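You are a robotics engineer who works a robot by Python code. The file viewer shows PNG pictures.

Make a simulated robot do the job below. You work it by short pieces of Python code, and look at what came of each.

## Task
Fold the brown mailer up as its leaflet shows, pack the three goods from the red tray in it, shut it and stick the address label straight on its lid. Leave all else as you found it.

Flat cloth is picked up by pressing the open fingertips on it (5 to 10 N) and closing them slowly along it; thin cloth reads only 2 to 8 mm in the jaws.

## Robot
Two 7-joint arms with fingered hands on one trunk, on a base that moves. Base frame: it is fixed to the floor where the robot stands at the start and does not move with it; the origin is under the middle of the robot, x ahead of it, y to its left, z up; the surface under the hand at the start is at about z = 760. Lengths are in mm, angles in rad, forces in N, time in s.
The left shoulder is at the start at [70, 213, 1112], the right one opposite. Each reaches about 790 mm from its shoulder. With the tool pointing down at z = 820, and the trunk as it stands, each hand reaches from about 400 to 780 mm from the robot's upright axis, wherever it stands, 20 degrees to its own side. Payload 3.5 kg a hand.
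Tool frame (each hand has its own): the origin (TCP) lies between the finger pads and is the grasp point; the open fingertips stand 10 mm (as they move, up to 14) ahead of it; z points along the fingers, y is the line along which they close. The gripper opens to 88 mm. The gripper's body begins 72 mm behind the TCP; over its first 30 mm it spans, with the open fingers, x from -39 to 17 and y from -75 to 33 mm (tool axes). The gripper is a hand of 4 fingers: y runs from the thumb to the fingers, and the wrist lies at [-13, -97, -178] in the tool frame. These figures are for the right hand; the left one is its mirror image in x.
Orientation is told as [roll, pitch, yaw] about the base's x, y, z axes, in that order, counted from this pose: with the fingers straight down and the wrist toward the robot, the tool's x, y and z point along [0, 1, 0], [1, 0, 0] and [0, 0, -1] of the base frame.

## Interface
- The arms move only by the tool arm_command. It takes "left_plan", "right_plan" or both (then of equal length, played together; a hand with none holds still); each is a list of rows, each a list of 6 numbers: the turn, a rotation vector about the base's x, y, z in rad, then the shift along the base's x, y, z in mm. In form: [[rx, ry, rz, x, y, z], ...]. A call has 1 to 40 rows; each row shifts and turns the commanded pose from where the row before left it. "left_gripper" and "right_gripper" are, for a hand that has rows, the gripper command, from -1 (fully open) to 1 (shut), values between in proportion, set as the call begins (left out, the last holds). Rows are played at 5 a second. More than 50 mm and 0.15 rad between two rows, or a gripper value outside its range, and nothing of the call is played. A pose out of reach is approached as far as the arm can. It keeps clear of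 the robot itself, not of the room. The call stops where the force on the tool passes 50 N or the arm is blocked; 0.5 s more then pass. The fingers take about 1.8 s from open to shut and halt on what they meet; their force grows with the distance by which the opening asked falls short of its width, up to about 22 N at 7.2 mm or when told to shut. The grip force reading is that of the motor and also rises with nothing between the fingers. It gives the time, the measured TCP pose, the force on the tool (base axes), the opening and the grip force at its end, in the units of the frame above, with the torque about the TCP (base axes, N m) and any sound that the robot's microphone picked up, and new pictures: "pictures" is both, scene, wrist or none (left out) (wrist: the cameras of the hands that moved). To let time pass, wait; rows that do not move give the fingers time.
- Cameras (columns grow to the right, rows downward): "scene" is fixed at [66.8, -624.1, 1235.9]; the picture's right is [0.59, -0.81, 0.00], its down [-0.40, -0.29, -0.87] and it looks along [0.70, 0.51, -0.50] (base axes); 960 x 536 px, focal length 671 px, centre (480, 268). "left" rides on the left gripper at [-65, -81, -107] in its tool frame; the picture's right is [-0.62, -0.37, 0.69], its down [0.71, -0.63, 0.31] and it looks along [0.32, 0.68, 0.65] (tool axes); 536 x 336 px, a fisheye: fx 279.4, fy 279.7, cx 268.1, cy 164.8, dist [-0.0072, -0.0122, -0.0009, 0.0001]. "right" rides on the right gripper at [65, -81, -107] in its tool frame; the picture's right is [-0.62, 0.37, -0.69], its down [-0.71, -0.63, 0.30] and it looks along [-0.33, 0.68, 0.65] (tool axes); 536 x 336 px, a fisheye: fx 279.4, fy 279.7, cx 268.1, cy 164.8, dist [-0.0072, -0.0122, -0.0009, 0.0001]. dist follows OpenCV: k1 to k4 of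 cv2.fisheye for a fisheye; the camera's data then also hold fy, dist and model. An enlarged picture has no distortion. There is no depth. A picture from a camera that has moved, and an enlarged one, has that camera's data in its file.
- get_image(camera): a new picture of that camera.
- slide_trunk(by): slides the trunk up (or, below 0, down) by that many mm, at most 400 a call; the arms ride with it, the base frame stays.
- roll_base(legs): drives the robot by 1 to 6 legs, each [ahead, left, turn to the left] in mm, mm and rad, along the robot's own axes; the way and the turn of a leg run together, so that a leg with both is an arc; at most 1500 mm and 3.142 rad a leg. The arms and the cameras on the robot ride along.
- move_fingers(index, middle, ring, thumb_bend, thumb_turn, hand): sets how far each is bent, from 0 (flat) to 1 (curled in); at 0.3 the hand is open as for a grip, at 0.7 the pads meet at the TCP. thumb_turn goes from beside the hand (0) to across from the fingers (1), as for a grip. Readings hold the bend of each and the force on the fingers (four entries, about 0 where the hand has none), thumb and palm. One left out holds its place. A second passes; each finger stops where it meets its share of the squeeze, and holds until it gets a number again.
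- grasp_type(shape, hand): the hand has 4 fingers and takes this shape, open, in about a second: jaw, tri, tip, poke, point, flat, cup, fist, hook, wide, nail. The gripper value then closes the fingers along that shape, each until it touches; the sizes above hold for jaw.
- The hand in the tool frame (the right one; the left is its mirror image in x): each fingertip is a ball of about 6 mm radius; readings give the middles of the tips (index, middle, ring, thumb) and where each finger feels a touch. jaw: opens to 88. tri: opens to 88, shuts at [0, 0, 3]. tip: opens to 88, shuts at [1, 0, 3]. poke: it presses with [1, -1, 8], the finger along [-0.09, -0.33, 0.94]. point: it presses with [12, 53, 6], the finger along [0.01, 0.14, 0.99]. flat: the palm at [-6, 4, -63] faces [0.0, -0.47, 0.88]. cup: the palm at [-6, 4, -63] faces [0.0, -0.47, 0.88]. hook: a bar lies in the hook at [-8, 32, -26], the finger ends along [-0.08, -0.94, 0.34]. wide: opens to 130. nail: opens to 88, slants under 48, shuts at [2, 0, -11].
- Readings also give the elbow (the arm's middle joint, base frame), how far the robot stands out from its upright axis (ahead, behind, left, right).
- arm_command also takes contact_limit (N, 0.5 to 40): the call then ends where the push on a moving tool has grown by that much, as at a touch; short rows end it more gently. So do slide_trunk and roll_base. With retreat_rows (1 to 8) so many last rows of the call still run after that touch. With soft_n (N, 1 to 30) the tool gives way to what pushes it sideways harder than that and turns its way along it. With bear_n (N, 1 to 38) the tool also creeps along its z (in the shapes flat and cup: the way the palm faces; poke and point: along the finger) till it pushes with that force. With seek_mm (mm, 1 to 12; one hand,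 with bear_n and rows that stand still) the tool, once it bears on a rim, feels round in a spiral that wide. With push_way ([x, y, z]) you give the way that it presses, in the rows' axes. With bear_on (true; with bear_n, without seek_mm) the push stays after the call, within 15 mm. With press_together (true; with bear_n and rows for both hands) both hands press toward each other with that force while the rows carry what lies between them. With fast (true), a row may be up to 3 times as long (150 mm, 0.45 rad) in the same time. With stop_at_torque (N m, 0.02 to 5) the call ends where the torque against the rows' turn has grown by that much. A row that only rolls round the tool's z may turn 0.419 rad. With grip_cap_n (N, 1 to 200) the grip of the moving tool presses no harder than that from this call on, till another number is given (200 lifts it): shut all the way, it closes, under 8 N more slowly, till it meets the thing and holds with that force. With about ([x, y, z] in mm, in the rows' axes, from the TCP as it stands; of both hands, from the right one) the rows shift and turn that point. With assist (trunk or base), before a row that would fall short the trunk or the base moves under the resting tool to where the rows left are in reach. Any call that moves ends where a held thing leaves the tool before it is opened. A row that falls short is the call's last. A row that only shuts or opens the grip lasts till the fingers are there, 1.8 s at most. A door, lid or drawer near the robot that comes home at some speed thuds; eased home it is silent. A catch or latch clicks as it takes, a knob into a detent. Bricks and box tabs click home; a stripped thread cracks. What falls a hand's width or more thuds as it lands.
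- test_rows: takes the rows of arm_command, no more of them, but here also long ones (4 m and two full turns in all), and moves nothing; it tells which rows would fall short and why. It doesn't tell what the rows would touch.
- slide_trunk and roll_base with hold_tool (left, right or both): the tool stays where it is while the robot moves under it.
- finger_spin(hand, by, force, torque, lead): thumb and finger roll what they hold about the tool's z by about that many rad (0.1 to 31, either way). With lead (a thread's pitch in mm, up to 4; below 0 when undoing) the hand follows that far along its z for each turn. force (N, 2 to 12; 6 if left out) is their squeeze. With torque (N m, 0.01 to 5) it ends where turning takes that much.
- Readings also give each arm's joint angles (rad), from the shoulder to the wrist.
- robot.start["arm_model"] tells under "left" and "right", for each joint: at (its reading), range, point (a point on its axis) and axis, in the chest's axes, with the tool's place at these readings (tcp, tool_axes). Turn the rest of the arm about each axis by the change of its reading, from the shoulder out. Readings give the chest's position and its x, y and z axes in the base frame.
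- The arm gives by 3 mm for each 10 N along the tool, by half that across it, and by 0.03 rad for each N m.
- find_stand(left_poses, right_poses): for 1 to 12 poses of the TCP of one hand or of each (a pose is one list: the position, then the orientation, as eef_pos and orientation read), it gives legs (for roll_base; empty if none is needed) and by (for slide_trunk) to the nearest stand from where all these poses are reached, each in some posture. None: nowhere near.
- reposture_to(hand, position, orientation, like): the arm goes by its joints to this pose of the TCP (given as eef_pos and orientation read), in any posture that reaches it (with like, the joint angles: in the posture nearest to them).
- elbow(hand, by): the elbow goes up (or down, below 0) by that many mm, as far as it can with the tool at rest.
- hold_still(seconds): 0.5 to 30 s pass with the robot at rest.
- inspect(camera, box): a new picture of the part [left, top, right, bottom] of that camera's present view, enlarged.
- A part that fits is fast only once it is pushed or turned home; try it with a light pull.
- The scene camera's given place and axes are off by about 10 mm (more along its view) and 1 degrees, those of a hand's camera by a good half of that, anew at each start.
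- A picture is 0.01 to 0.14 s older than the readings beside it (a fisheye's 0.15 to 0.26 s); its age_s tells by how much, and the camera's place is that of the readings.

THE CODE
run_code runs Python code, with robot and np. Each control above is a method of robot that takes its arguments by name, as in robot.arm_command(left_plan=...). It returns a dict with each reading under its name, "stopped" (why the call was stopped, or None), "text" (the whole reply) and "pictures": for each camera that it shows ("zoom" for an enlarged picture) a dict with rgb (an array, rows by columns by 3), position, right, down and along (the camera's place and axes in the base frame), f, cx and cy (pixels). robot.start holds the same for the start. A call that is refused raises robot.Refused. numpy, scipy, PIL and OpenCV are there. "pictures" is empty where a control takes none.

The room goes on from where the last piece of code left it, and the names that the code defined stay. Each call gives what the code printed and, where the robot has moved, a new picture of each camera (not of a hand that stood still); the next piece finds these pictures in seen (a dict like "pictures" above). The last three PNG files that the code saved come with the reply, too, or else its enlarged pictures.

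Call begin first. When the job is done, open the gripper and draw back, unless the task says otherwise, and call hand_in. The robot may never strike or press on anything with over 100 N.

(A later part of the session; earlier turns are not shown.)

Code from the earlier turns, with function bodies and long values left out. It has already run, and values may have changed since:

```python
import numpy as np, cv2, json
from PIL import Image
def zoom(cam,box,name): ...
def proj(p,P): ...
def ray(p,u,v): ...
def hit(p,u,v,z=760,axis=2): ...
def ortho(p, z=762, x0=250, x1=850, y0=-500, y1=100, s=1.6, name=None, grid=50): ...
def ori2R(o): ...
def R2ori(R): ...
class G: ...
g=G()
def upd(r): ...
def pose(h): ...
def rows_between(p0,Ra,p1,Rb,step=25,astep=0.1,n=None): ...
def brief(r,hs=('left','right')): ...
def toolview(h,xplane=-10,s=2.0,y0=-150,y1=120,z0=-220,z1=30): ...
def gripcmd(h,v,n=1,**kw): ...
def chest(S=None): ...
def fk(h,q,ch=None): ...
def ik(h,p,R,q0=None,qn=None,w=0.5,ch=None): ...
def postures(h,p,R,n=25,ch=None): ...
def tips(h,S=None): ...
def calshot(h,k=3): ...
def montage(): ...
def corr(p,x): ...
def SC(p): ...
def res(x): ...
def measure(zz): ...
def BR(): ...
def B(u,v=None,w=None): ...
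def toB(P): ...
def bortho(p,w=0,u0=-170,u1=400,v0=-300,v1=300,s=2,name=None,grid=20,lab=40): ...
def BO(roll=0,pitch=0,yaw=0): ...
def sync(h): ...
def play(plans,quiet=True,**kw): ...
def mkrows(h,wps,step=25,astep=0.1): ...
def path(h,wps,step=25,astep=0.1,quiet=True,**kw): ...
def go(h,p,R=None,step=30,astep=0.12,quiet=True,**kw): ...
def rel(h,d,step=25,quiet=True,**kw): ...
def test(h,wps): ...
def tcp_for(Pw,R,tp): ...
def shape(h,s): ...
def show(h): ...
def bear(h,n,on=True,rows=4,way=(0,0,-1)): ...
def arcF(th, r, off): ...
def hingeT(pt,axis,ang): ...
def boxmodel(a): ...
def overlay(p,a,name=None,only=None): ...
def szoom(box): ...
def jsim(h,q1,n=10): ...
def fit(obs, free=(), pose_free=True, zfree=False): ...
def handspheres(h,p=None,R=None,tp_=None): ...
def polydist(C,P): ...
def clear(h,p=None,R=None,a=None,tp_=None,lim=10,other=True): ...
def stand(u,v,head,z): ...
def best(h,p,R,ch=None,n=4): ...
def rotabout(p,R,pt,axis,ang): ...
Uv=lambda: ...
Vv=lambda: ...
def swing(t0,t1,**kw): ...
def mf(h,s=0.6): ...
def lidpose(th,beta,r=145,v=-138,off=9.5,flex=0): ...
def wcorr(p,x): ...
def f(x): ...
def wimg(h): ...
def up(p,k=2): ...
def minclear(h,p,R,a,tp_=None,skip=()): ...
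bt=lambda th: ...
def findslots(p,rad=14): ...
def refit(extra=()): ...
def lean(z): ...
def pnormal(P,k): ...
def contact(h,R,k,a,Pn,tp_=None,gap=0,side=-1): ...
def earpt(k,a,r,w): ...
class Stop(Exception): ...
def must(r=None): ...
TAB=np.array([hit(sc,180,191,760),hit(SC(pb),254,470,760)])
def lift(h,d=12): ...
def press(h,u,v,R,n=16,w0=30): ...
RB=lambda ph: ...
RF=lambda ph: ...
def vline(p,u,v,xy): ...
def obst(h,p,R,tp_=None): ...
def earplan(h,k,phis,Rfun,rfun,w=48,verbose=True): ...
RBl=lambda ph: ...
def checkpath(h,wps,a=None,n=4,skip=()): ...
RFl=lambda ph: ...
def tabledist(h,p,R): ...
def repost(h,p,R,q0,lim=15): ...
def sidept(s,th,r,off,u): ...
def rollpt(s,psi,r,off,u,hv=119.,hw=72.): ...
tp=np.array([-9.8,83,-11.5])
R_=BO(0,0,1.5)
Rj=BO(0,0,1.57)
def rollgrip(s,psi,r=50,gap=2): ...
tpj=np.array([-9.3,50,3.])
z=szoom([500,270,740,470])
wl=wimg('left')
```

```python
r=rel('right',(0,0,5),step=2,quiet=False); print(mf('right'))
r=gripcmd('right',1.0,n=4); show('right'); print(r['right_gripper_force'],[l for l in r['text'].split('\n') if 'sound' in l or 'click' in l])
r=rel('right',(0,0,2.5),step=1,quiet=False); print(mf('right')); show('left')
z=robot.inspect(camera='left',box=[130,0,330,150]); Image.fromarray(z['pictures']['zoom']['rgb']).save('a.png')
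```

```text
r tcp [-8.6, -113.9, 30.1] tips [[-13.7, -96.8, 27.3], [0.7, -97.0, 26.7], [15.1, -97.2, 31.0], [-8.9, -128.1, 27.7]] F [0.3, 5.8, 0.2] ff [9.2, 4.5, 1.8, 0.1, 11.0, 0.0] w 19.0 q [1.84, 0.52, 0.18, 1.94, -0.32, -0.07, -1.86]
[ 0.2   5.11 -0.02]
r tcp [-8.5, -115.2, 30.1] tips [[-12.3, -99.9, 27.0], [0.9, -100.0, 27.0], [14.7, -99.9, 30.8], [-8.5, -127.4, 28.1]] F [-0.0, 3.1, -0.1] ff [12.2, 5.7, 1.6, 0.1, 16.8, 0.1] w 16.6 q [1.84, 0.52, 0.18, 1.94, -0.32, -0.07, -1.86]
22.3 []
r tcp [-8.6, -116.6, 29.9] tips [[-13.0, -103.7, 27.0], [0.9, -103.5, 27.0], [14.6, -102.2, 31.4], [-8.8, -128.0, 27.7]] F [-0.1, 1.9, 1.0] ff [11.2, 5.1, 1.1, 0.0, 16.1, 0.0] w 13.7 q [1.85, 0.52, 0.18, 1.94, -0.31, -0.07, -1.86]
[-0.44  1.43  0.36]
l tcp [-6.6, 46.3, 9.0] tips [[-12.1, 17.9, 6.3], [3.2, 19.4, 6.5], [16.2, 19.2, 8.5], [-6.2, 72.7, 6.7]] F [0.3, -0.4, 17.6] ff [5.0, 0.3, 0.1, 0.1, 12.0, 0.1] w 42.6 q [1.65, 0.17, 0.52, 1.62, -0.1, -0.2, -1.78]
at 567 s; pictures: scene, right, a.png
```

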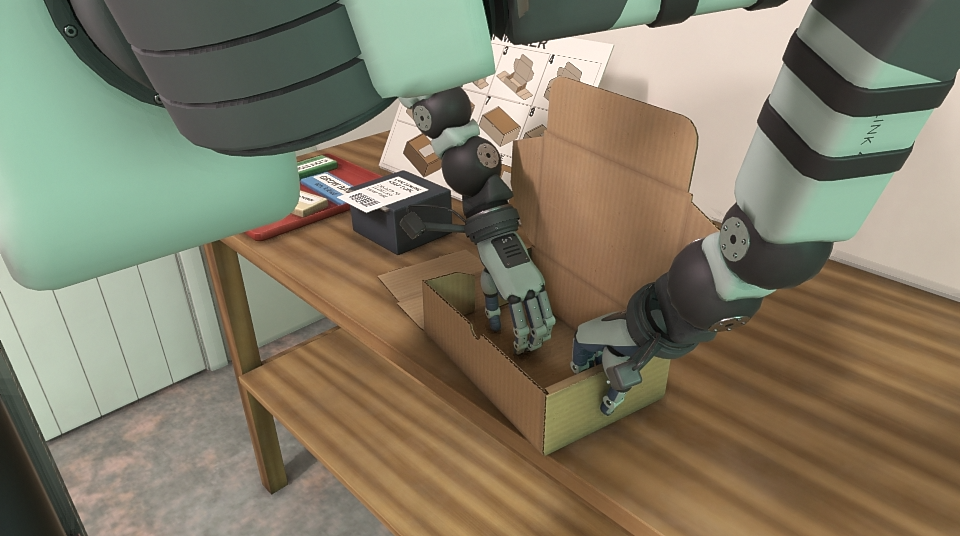

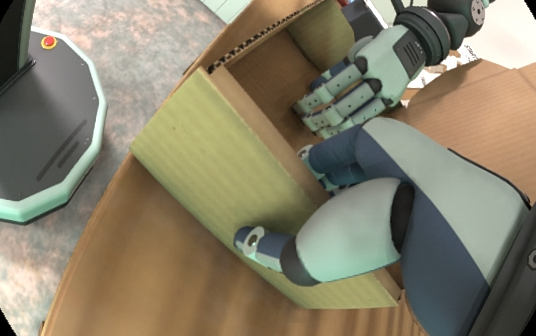

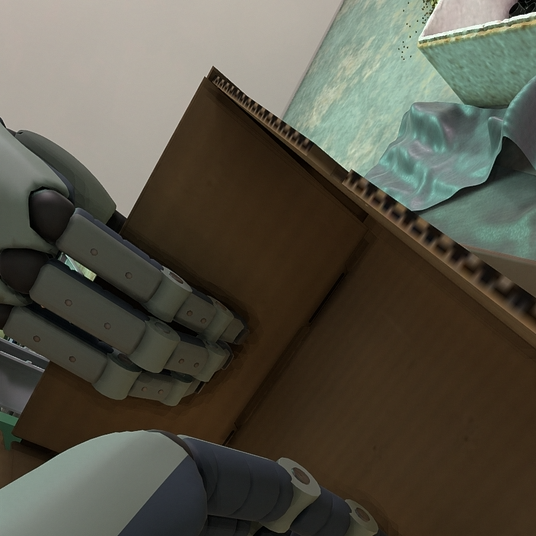

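```python
r=upd(robot.hold_still(seconds=1.5)); print(r['text'])
r=rel('right',(0,0,2),step=1,quiet=False); print(mf('right',1.0)); show('right')
z=robot.inspect(camera='left',box=[200,20,300,140]); Image.fromarray(np.clip(z['pictures']['zoom']['rgb']*2.2,0,255).astype(np.uint8)).save('a.png')
```

```text
t: 568.8
left_eef_pos: [608.9, -268.1, 773.5]
left_orientation: [0.003, -0.002, -1.968]
left_force: [0.0, -0.4, 17.9]
left_mean force: [-0.22, -0.19, 17.33]
left_still pressing with: 18
left_ft_torque: [0.2, -0.01, 0.01]
left_gripper_width: 43.2
left_gripper_force: 0.4
left_shape: jaw
left_bend: [0.51, 0.51, 0.51, 0.51, 1.0]
left_finger forces: [4.9, 0.3, 0.0, 0.0, 12.1, 0.0]
left_fingertips: [[-4.9, 27.4, 2.3], [9.9, 26.8, 2.6], [22.9, 27.0, 0.7], [0.3, -26.4, 2.2]]
left_touch: [[-8.1, 29.8, 9.7], [6.6, 26.8, 9.3], -, [-4.2, -31.1, 9.7]]
left_joint angles: [1.653, 0.166, 0.517, 1.62, -0.105, -0.202, -1.785]
left_elbow: [635.4, -26.3, 1199.0]
right_eef_pos: [543.2, -420.5, 793.9]
right_orientation: [0.002, 0.0, 1.174]
right_force: [-1.3, -2.1, 0.3]
right_mean force: [-1.0, -2.1, 0.08]
right_ft_torque: [-0.03, 0.02, 0.04]
right_gripper_width: 7.0
right_gripper_force: 22.4
right_shape: jaw
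right_bend: [0.7, 0.69, 0.68, 0.67, 1.0]
right_finger forces: [9.1, 4.4, 1.3, 0.0, 16.9, 0.0]
right_fingertips: [[5.2, 8.0, 2.7], [-9.0, 8.1, 2.2], [-23.1, 8.9, -0.7], [0.3, -7.3, 2.0]]
right_touch: [[5.3, 4.7, 1.8], [-9.0, 4.9, 1.5], [-22.4, 5.0, -1.3], [0.3, -5.3, 1.7]]
right_joint angles: [1.848, 0.524, 0.175, 1.944, -0.312, -0.068, -1.862]
right_elbow: [449.0, -598.4, 1243.3]
trunk travel left (down, up): [-762.0, 78.0]
robot x, y, heading: [219.9, -174.3, -0.249]
stands out: [468.0, 265.0, 312.0, 429.0]
chest position: [221.4, -176.9, 1200.3]
chest axes: [[0.97, -0.243, -0.0021], [0.243, 0.97, 0.0014], [0.0017, -0.0018, 1.0]]
r tcp [-9.9, -118.2, 31.8] tips [[-12.1, -109.9, 30.8], [-0.9, -110.2, 29.6], [13.2, -109.4, 32.5], [-9.0, -126.0, 30.4]] F [-2.0, -1.8, -0.3] ff [10.6, 4.5, 1.1, 0.1, 17.3, 0.0] w 7.2 q [1.85, 0.52, 0.17, 1.95, -0.31, -0.07, -1.86]
[-1.21 -1.59 -0.37]
r tcp [-9.8, -118.2, 31.9] tips [[-12.0, -109.9, 30.9], [-0.8, -110.1, 29.7], [13.3, -109.3, 32.6], [-8.9, -126.0, 30.5]] F [-0.9, -1.4, -0.8] ff [10.6, 4.6, 1.2, 0.0, 17.3, 0.0] w 7.2 q [1.85, 0.52, 0.17, 1.95, -0.31, -0.07, -1.86]
at 570 s; pictures: scene, right, a.png
```

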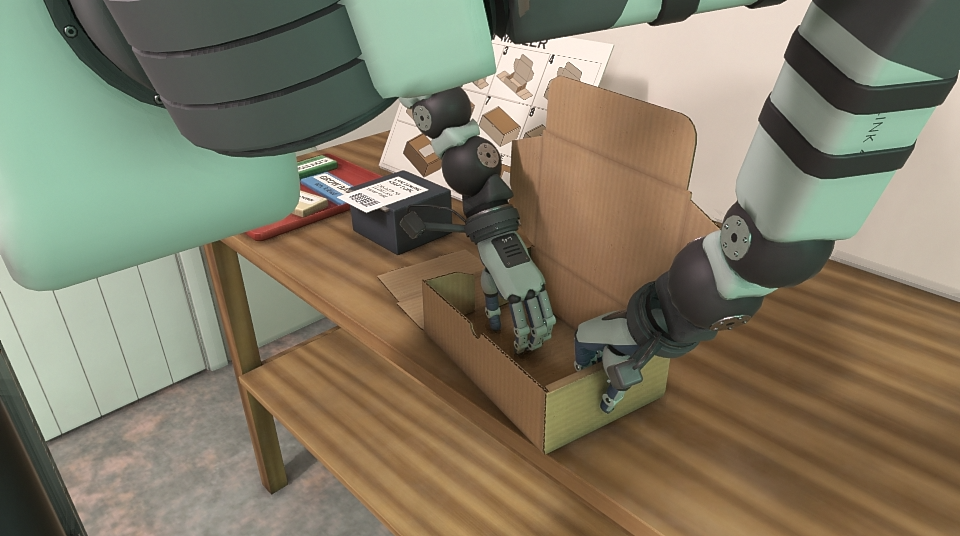

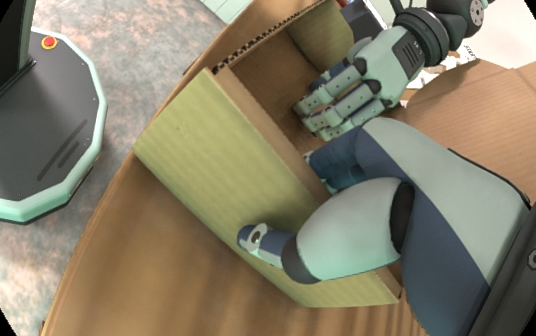

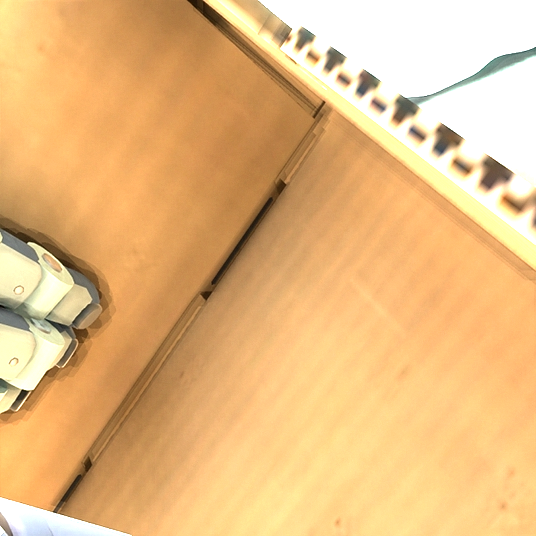

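```python
sync('right')
def slotview(h,box,name,gain=2.2):
    z=robot.inspect(camera=h,box=box); im=np.clip(z['pictures']['zoom']['rgb']*gain,0,255).astype(np.uint8)
    if name: Image.fromarray(im).save(name)
    return im
for i in range(3):
    r=rel('right',(0,0,-2),step=1); print(mf('right',0.5),g.S['right_gripper_width'],[l for l in g.S['text'].split('\n') if not l.startswith(('t:','left_','right_','trunk','robot','stands','chest'))])
    if abs(g.S['right_mean force'][2])>12: break
a_=slotview('left',[200,20,300,140],None)
show('right')
Image.fromarray(a_).save('a.png')
```

```text
[-0.95 -2.55  0.17] 6.7 []
[-0.38 -3.39  0.09] 6.7 []
[-0.94 -5.11  3.01] 6.7 []
r tcp [-9.4, -118.0, 29.0] tips [[-10.6, -111.3, 27.7], [-0.4, -110.0, 26.8], [13.7, -109.2, 29.7], [-8.0, -127.1, 26.8]] F [-2.1, -4.4, 3.0] ff [11.4, 4.0, 0.9, 0.0, 20.8, 0.0] w 6.7 q [1.84, 0.52, 0.18, 1.94, -0.32, -0.07, -1.86]
at 574 s; pictures: scene, a.png
```

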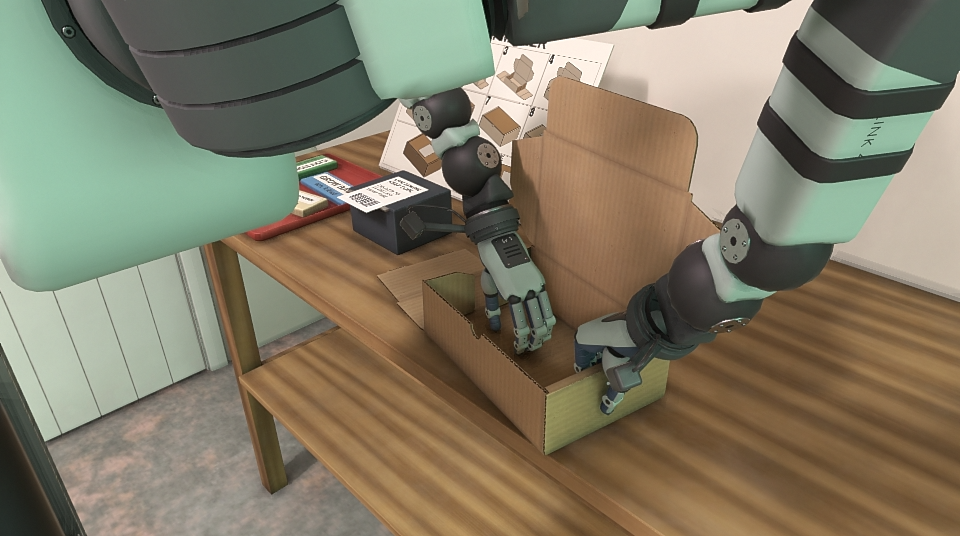

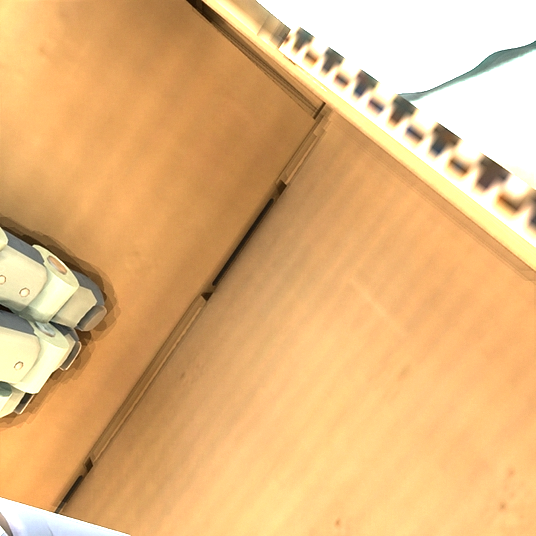

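```python
p_,R_=g.cmd['right']; p_=p_+BR()@np.array([0,-2.,0]); piv=B(-9,-123,27)
for d_ in (5,10,14):
    path('right',[rotabout(p_,R_,piv,Uv(),-np.radians(d_))],astep=0.03,quiet=False,contact_limit=15)
    if not g.ok: break
a_=slotview('left',[200,20,300,140],'a.png')
```

```text
r tcp [-9.5, -118.1, 28.8] tips [[-10.7, -111.5, 27.0], [0.5, -110.3, 26.2], [13.6, -109.1, 28.9], [-8.1, -127.3, 27.3]] F [-1.8, -2.3, 3.9] ff [13.1, 3.2, 1.0, 0.1, 19.4, 0.1] w 6.7 q [1.87, 0.46, 0.18, 1.96, -0.25, -0.03, -1.8]
r tcp [-9.0, -117.9, 29.7] tips [[-10.1, -111.5, 27.3], [1.1, -110.4, 26.5], [14.1, -108.9, 29.0], [-7.5, -127.2, 29.0]] F [-0.8, -0.7, 3.7] ff [14.2, 3.7, 1.0, 0.1, 18.8, 0.0] w 6.7 q [1.89, 0.39, 0.2, 1.97, -0.17, 0.01, -1.73]
r tcp [-9.0, -117.5, 29.5] tips [[-10.2, -111.3, 26.7], [1.0, -110.3, 25.8], [13.7, -109.6, 28.6], [-7.5, -126.9, 29.5]] F [-0.8, -0.8, 3.2] ff [15.2, 3.9, 0.9, 0.0, 19.9, 0.0] w 6.8 q [1.91, 0.33, 0.21, 1.97, -0.11, 0.03, -1.67]
at 577 s; pictures: scene, right, a.png
```

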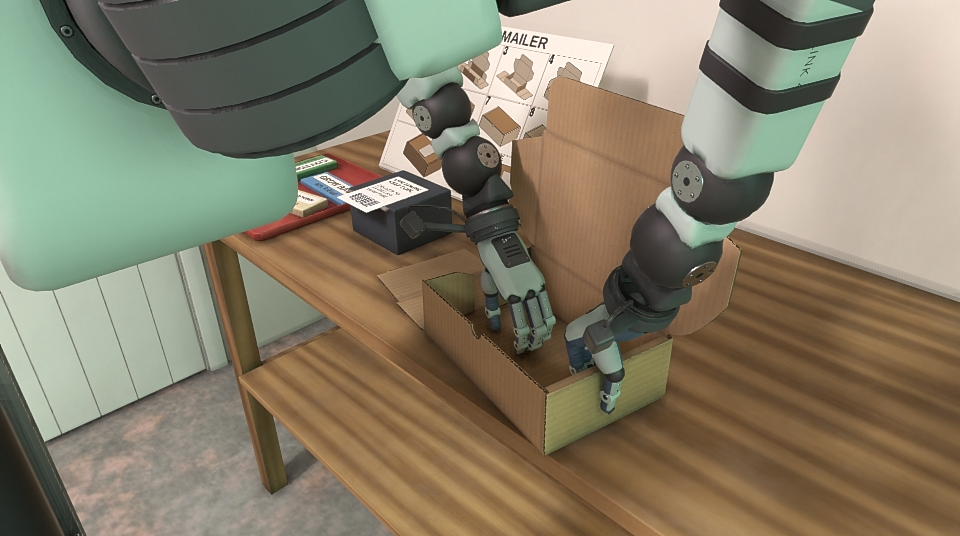

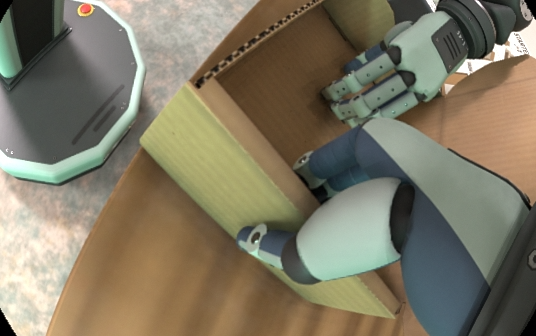

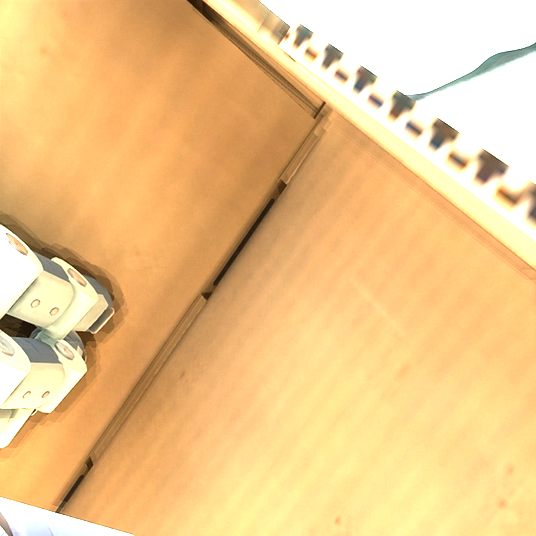

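```python
path('right',[(p_,R_)],astep=0.04)
r=gripcmd('right',0.45,n=6); show('right'); print([l for l in r['text'].split('\n') if not l.startswith(('t:','left_','right_','trunk','robot','stands','chest'))])
upd(robot.hold_still(seconds=2)); show('right')
a_=slotview('left',[200,20,300,140],'a.png')
z=szoom([520,310,700,460]); Image.fromarray(z['rgb']).save('b.png')
```

```text
r tcp [-8.8, -119.4, 27.5] tips [[-14.3, -100.7, 24.6], [0.2, -101.1, 24.6], [15.2, -100.4, 28.1], [-8.5, -138.8, 24.2]] F [-0.8, 0.5, 0.2] ff [0.0, 0.1, 0.0, 0.0, 0.1, 0.0] w 24.4 q [1.84, 0.52, 0.16, 1.94, -0.33, -0.07, -1.87]
["right joints allow a turn about the tool's z of: [1.222, -1.92]", 'heard: click, click, click, click']
r tcp [-8.8, -119.4, 27.5] tips [[-14.3, -100.7, 24.6], [0.2, -101.1, 24.6], [15.2, -100.4, 28.1], [-8.5, -138.8, 24.2]] F [0.0, 0.0, -0.1] ff [0.0, 0.0, 0.0, 0.0, 0.0, 0.0] w 24.4 q [1.84, 0.52, 0.16, 1.94, -0.33, -0.07, -1.87]
at 583 s; pictures: scene, right, a.png, b.png
```

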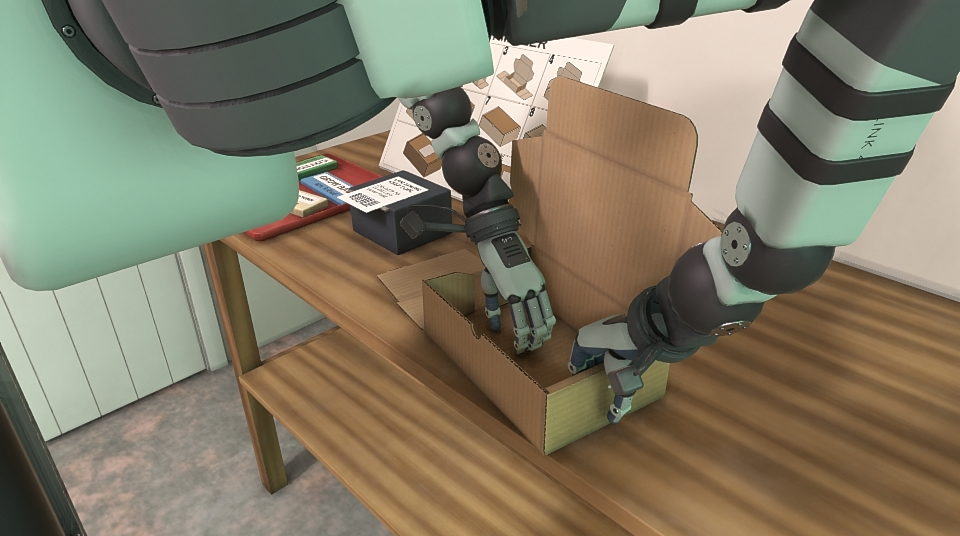

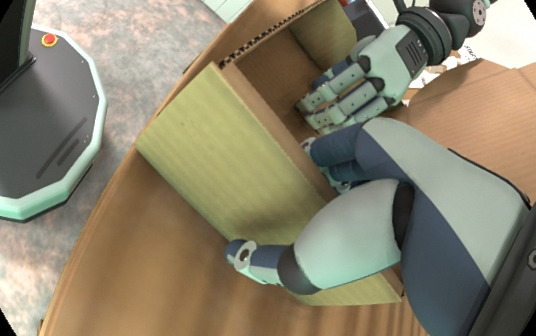

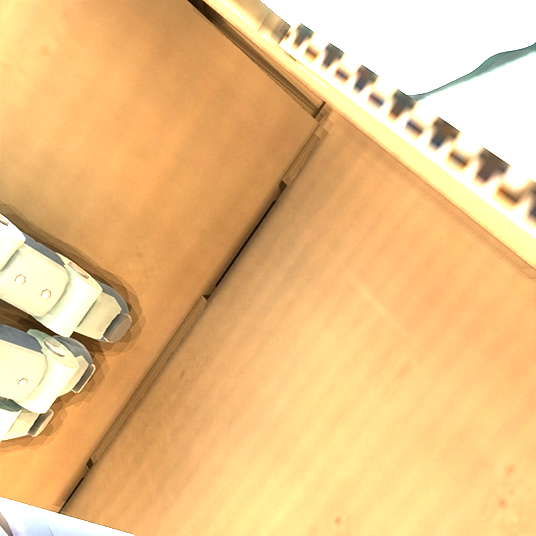

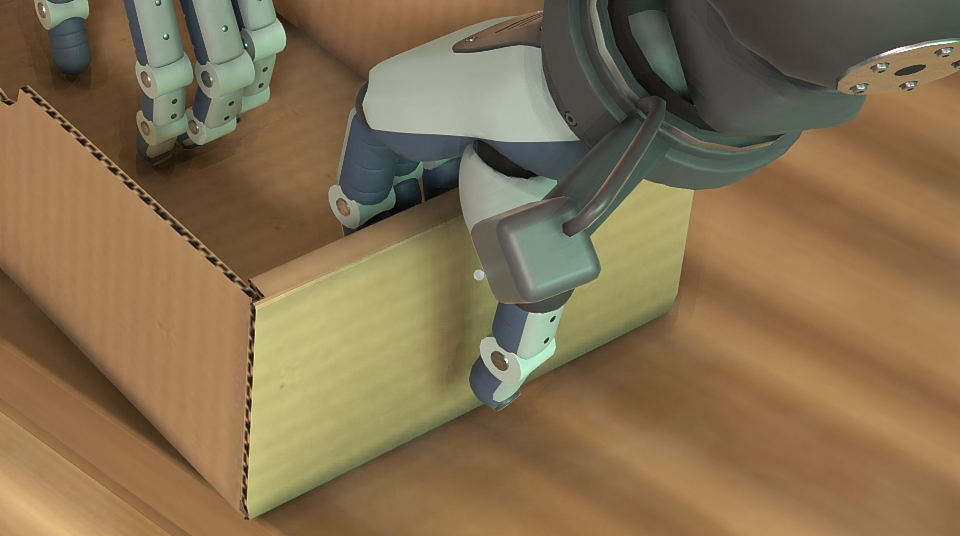

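```python
g.a.update(Or=90,Sr=90,Ir=90,eFr=90,eBr=90,F=90,B=90,L=-3)
sync('right'); go('right',B(-9,-118.5,35),Rj,step=4); gripcmd('right',1.0); show('right')
lift('left',12); path('left',[(B(-15,50,120),None),(B(-50,170,170),BO(0,0,-1.2))]); must()
p_,R_=g.cmd['right']; dyaw=np.radians(22); piv=B(0,0,0)
wp=[rotabout(p_,R_,piv,[0,0,1],dyaw*s_) for s_ in np.linspace(0,1,9)[1:]]
test('right',wp)
path('right',wp,step=8,astep=0.04,quiet=True,contact_limit=6); must()
g.byaw+=dyaw; show('right')
z=szoom([400,180,760,480]); overlay(z,g.a,'ov1.png')
wl=up(wimg('left')); overlay(wl,g.a,'ov2.png');
```

```text
r tcp [-8.4, -118.5, 36.3] tips [[-13.3, -111.1, 33.2], [1.2, -110.3, 33.7], [15.6, -111.1, 35.0], [-8.0, -127.8, 33.7]] F [-0.2, -0.2, 0.6] ff [10.6, 5.1, 4.6, 0.0, 19.7, 0.0] w 4.3 q [1.87, 0.52, 0.16, 1.95, -0.32, -0.08, -1.85]
  >> stopped in row 2 (left hand): the held thing left the tool; the commanded pose is now the measured one
every row is in reach
r tcp [-9.1, -119.0, 35.7] tips [[-13.2, -112.0, 32.8], [0.3, -111.5, 32.6], [13.9, -112.1, 35.9], [-7.5, -127.7, 33.1]] F [-0.2, -0.2, 0.1] ff [11.8, 5.1, 3.5, 0.1, 20.4, 0.1] w 2.5 q [1.82, 0.37, 0.17, 1.63, -0.34, -0.5, -1.97]
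at 593 s; pictures: scene, right, left, ov1.png, ov2.png
```

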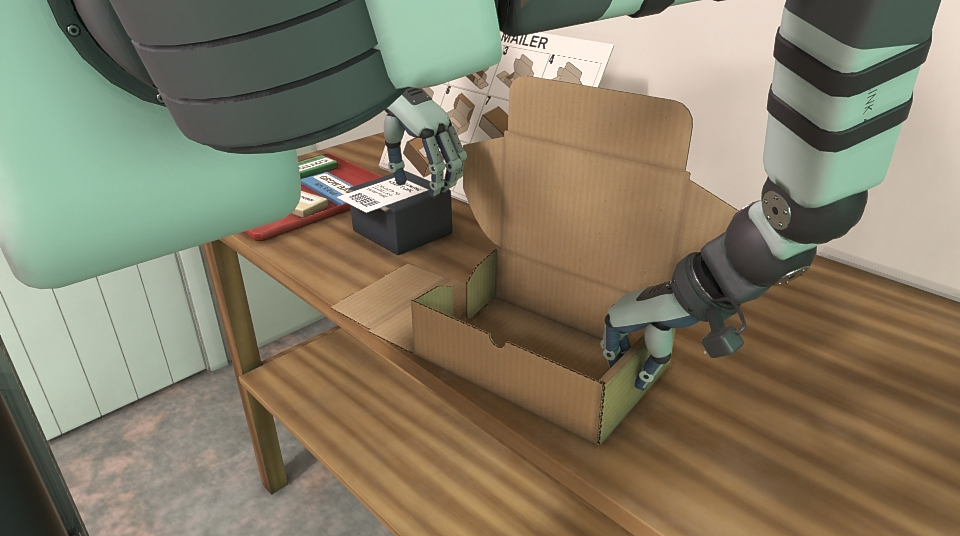

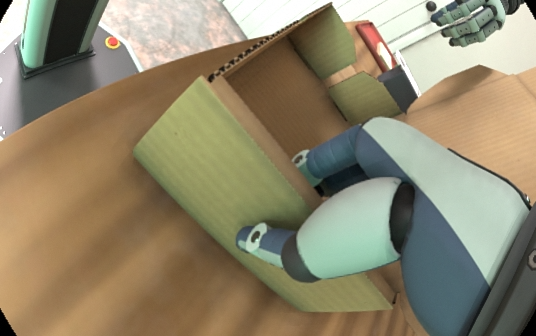

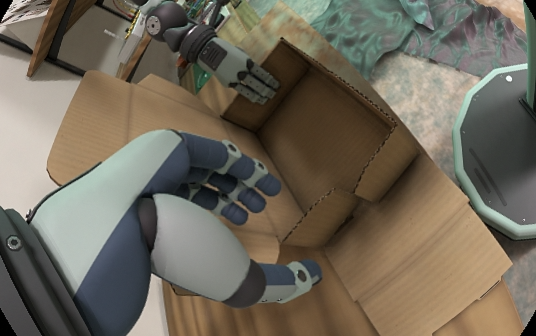

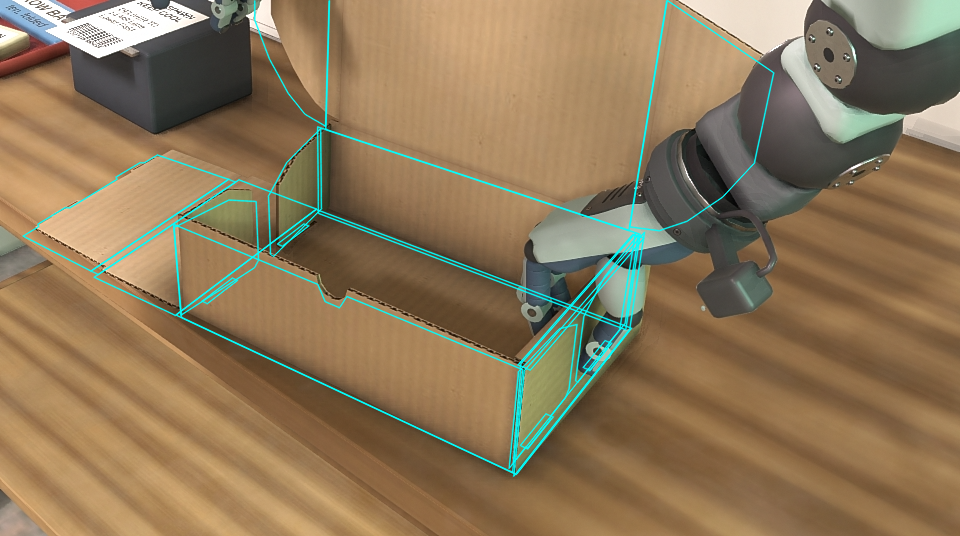

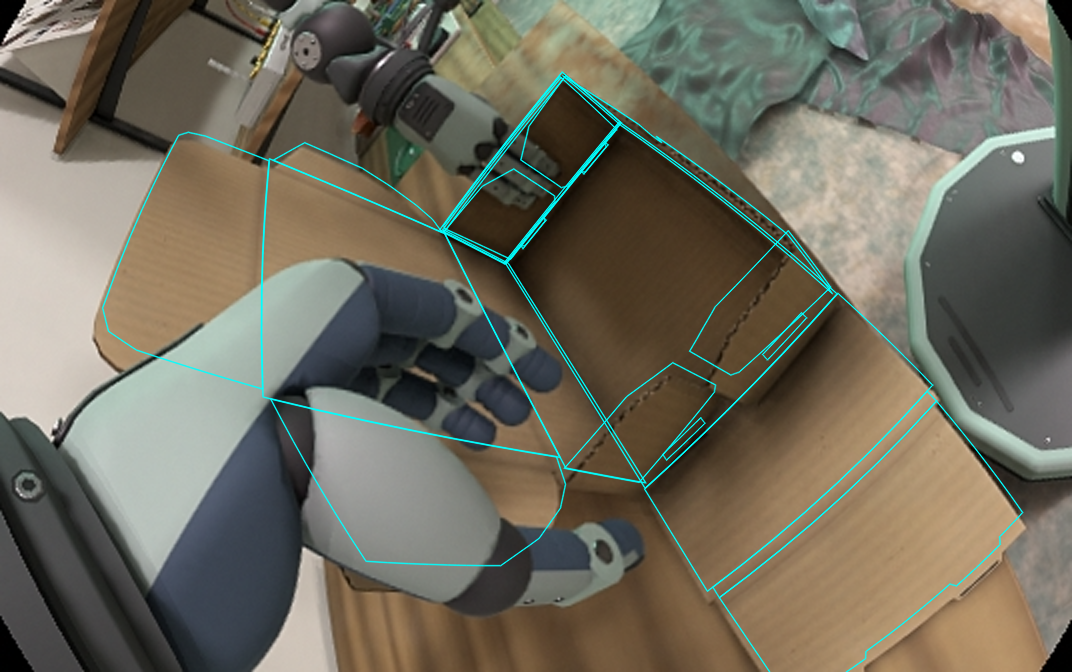

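```python
fit([(z,'Il',11,(38,229)),(z,'Il',2,(171,150)),(z,'F',6,(181,215)),(z,'F',1,(519,364)),(z,'F',2,(346,291)),(wl,'Il',11,(1025,523)),(wl,'Ol',3,(938,392))],free=('F',))
def tab_u(v):
    T=toB(TAB); return np.interp(v,T[::-1,1],T[::-1,0])
print(tab_u(260),tab_u(0))
d_=tab_u(260)-(-46); print(d_)
p_,R_=g.cmd['right']; go('right',p_+BR()@np.array([d_,0,0]),R_,step=4); g.bc=B(d_,0,0)
gripcmd('right',0.0); sync('right'); rel('right',(0,0,62),step=15); 
Rj=BO(0,0,1.57)
go('right',B(-8,-50,100),Rj); press('right',-8,-50,Rj,n=18)
z=szoom([380,200,700,470]); overlay(z,g.a,'ov1.png')
wr=up(wimg('right')); overlay(wr,g.a,'ov2.png');
```

```text
bc [ 590.4 -314.7  763. ] yaw -3.33 {'F': np.float64(99.3)} res [-7.2  0.7 -2.9  2.   1.3  0.8 -0.6  2.9  1.4  0.5 -5.6  2.2 -3.7  1. ]
-53.70471392564503 -90.29207485032038
-7.704713925645031
r tcp [-7.0, -49.4, 10.2] tips [[-12.2, -20.6, 6.7], [1.9, -21.4, 7.4], [16.3, -21.6, 10.8], [-6.4, -78.0, 7.3]] F [-2.0, -2.8, 18.8] ff [3.8, 7.1, 0.0, 0.1, 8.3, 0.1] w 44.5 q [1.75, 0.26, 0.24, 1.72, -0.33, -0.26, -1.89]
at 602 s; pictures: scene, right, ov1.png, ov2.png
```

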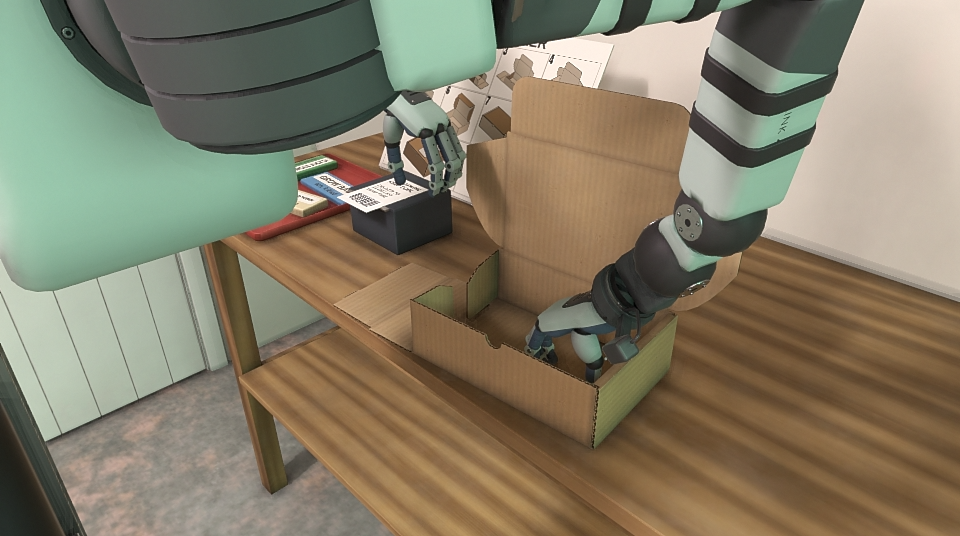

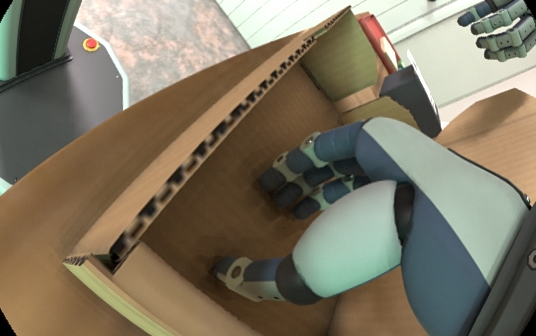

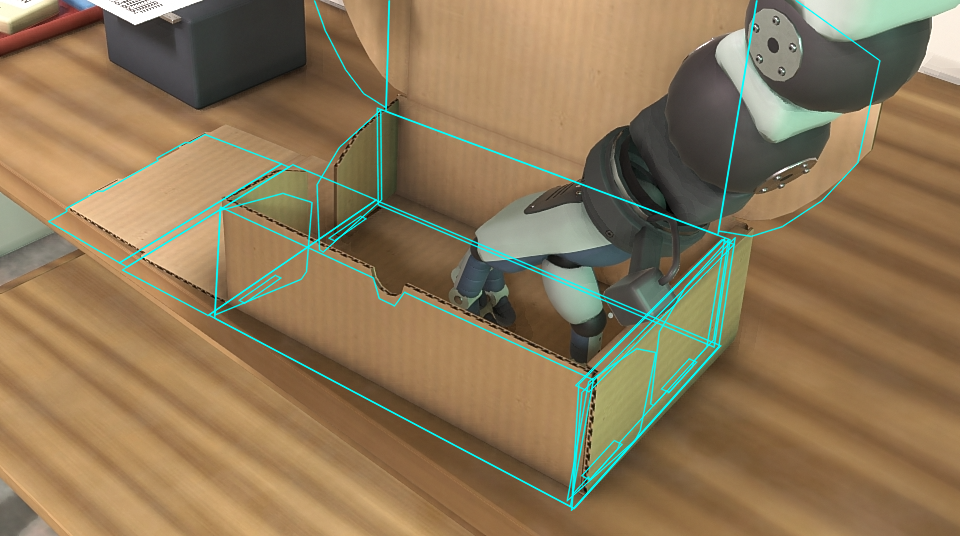

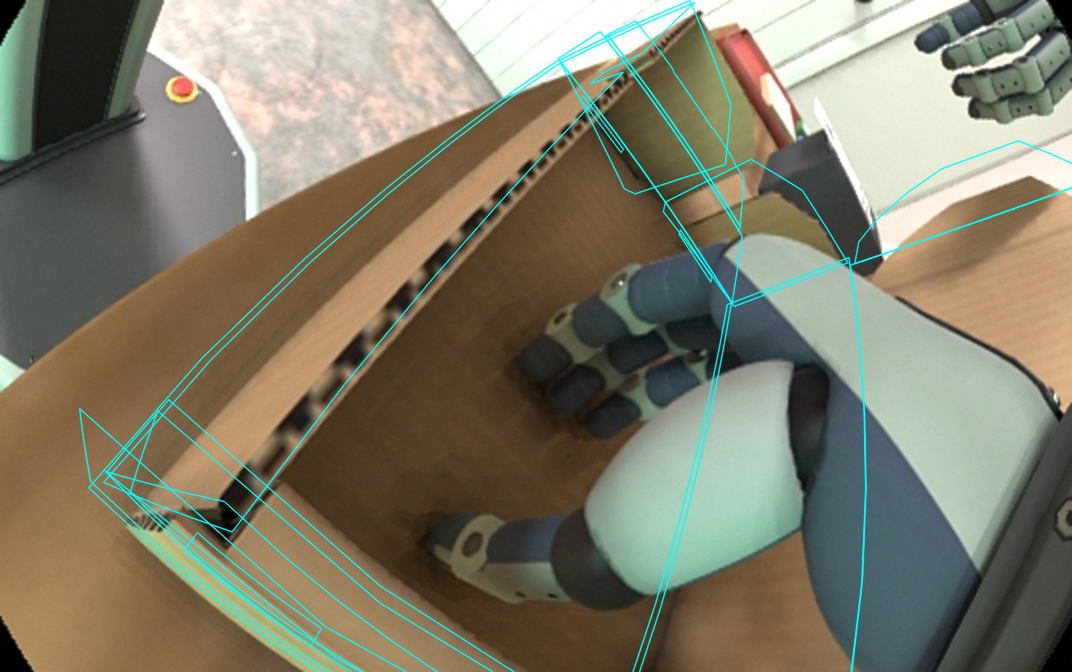

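```python
g.a.update(F=90,B=90)
fit([(z,'Il',11,(69,208)),(z,'Il',2,(222,125)),(z,'F',6,(226,200)),(z,'F',2,(405,286)),(z,'Or',3,(596,371)),(z,'Or',2,(751,230)),(z,'B',2,(400,99))],free=('F','B'))
overlay(z,g.a,'ov1.png'); overlay(wr,g.a,'ov2.png'); print(tab_u(260),tab_u(0))
```

```text
bc [ 597.6 -315.7  763. ] yaw -4.01 {'F': np.float64(89.9), 'B': np.float64(86.8)} res [ 0.5  0.5  1.2 -0.2 -0.4  0.5  1.1  0.4  0.   2.5 -1.5 -1.7 -1.  -1.7]
-63.93935168387601 -97.3782326057001
at 602 s; pictures: ov1.png, ov2.png
```

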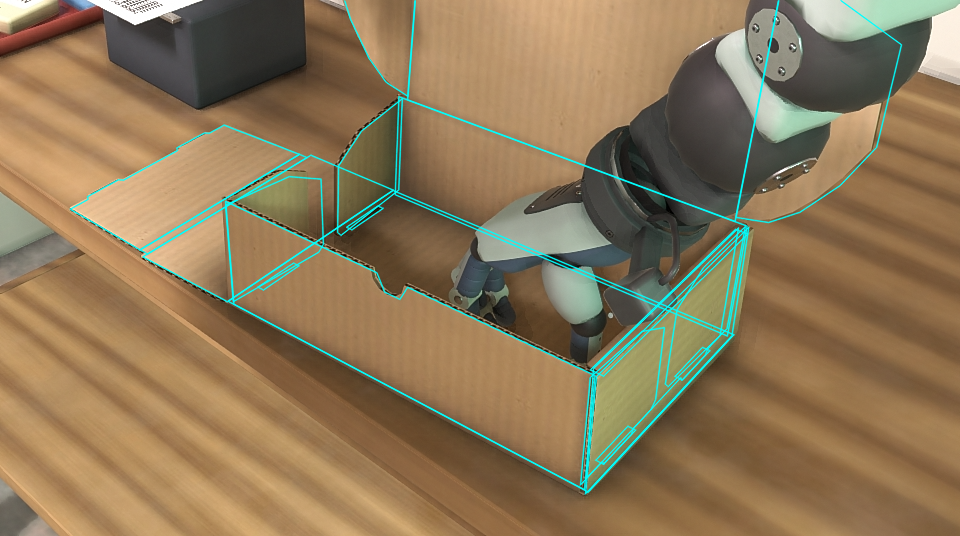

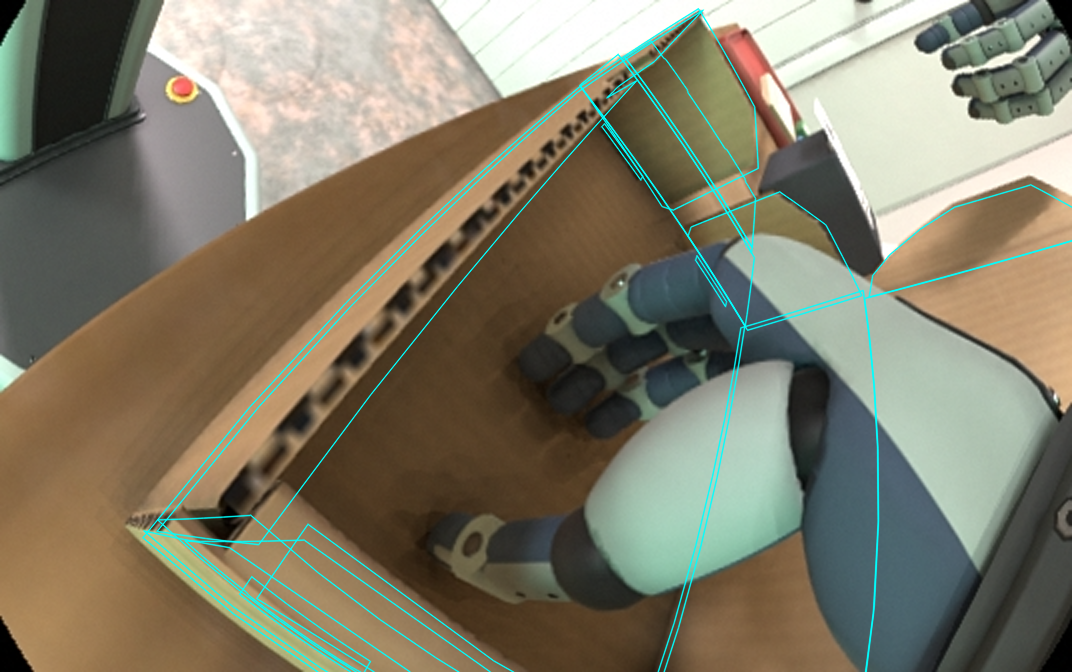

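```python
sync('right')
dv=BR()@np.array([-20.,0,0])/8
play({'right':[[0,0,0,0,0,0]]*4},bear_n=7,bear_on=True,push_way=[0,0,-1])
t0_=tips('right').mean(0)
play({'right':[[0,0,0,dv[0],dv[1],0]]*8},quiet=False,bear_n=7,bear_on=True,push_way=[0,0,-1])
bear('right',18,rows=8)
dd=tips('right').mean(0)-t0_; g.bc=g.bc+dd*[1,1,0]; g.a['eFl']=88
z=szoom([380,200,700,470]); overlay(z,g.a,'ov1.png'); print(tab_u(260),tab_u(0))
wl=up(wimg('left')); overlay(wl,g.a,'ov2.png');
```

```text
r tcp [-39.5, -48.6, 9.5] tips [[-46.0, -20.5, 6.6], [-29.5, -21.9, 6.4], [-16.4, -20.6, 10.2], [-40.3, -78.1, 8.1]] F [2.3, 0.3, 7.7] ff [0.0, 6.1, 0.0, 0.1, 1.1, 0.0] w 43.3 q [1.76, 0.27, 0.22, 1.8, -0.34, -0.2, -1.92]
r tcp [-41.0, -47.4, 10.9] tips [[-46.7, -18.7, 7.9], [-32.1, -19.1, 8.0], [-18.1, -19.3, 11.5], [-39.6, -76.2, 7.4]] F [0.4, -1.1, 18.2] ff [1.1, 7.4, 0.1, 0.0, 9.1, 0.0] w 44.6 q [1.76, 0.27, 0.22, 1.8, -0.34, -0.2, -1.92]
-44.18545172874688 -77.62433265057098
at 608 s; pictures: scene, right, ov1.png, ov2.png
```

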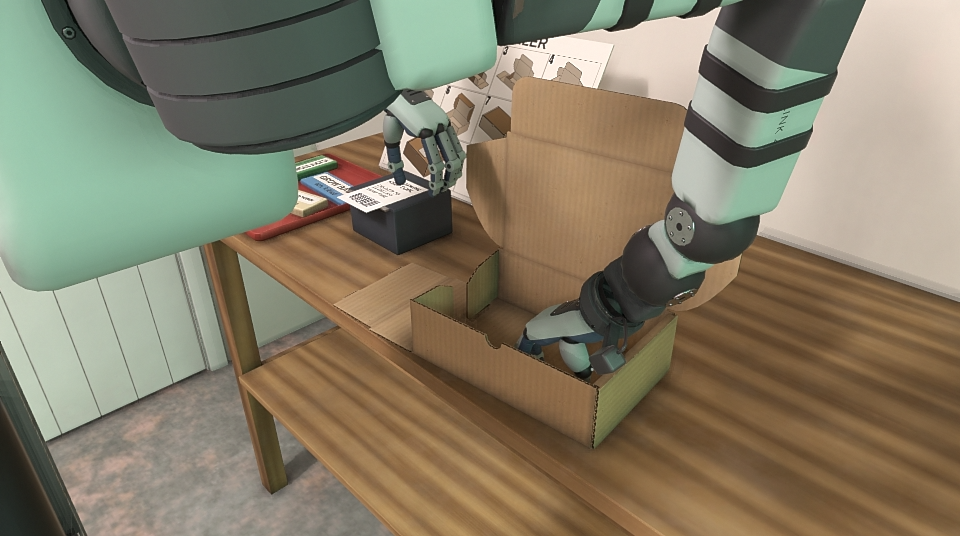

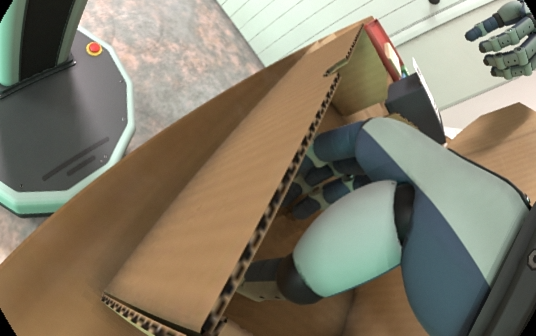

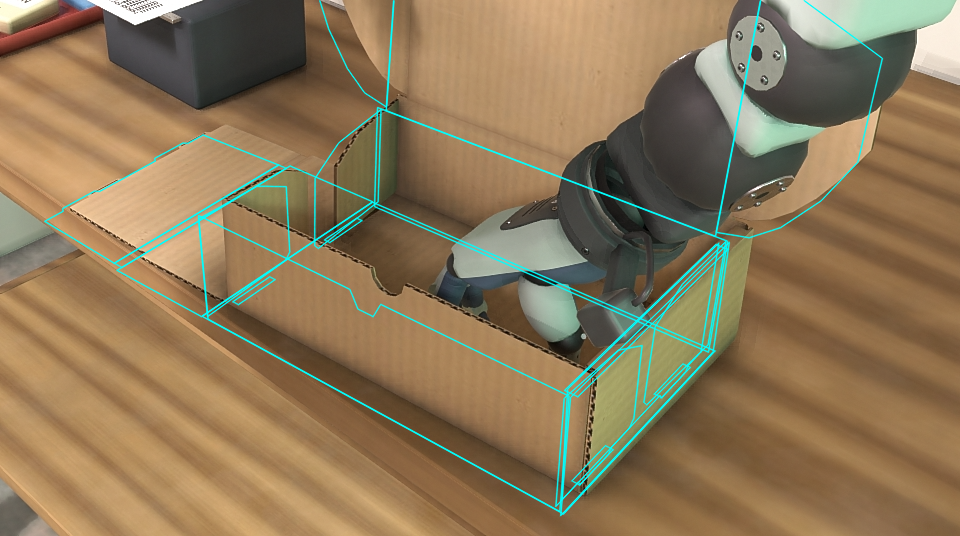

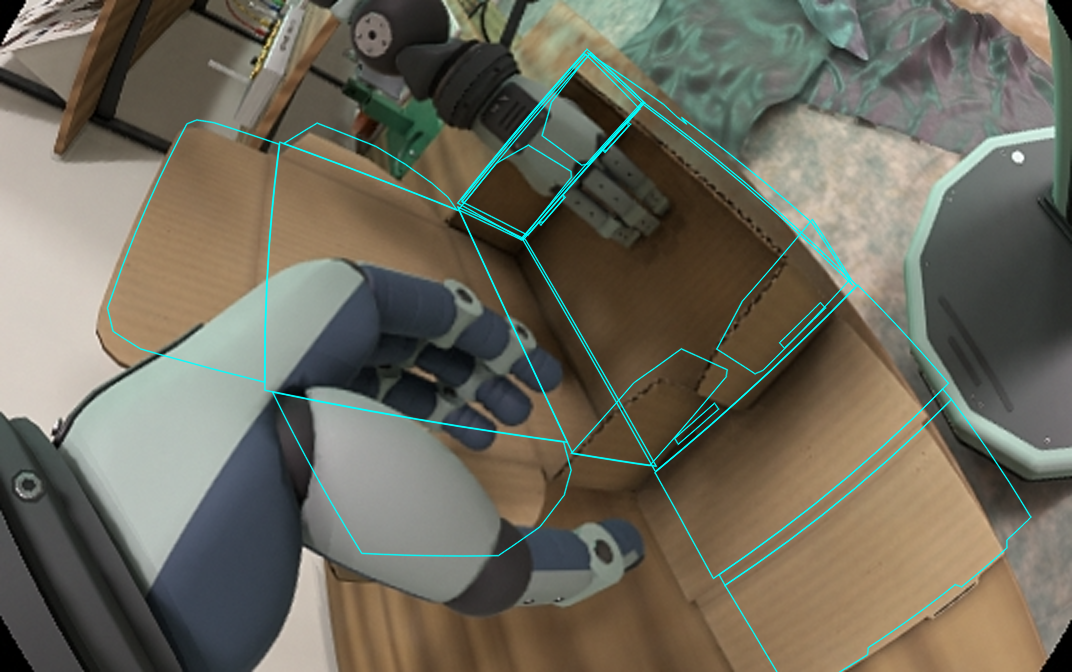

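```python
g.bc=g.bc-dd*[1,1,0]
lift('right',12)
go('right',B(-40,15,22),Rj,step=15); clear('right',lim=25)
go('right',B(-58,15,22),Rj,step=4,quiet=False,contact_limit=4); must()
go('right',B(-78,15,22),Rj,step=3,quiet=False,contact_limit=4); must()
sv=g.bc.copy(); g.bc=B(-20,0,0)
go('right',B(-8,-10,22),Rj,step=10)
z=szoom([380,200,700,470]); overlay(z,g.a,'ov1.png');
```

```text
base:f0 22,tip0 12,f1 22,tip1 12,f2 24,tip2 15,tip3 13 | F:palm 22,f0 18,tip0 23,thumb 22 | table tip1 15 | hand f2-tip0 124
r tcp [-58.5, 14.3, 21.4] tips [[-64.2, 42.9, 18.5], [-48.9, 42.6, 18.5], [-35.6, 42.4, 22.0], [-57.7, -13.9, 18.9]] F [0.1, 0.4, -0.2] ff [0.0, 0.0, 0.1, 0.1, 0.0, 0.0] w 44.0 q [1.78, 0.15, 0.31, 1.9, -0.3, -0.05, -1.83]
r tcp [-77.1, 14.6, 22.0] tips [[-82.8, 43.2, 19.1], [-67.5, 42.9, 19.1], [-54.2, 42.7, 22.6], [-76.2, -13.6, 19.5]] F [0.1, 0.8, -0.1] ff [0.4, 0.0, 0.0, 0.0, 0.0, 0.0] w 44.0 q [1.78, 0.16, 0.29, 1.97, -0.3, 0.01, -1.86]
at 615 s; pictures: scene, right, ov1.png
```

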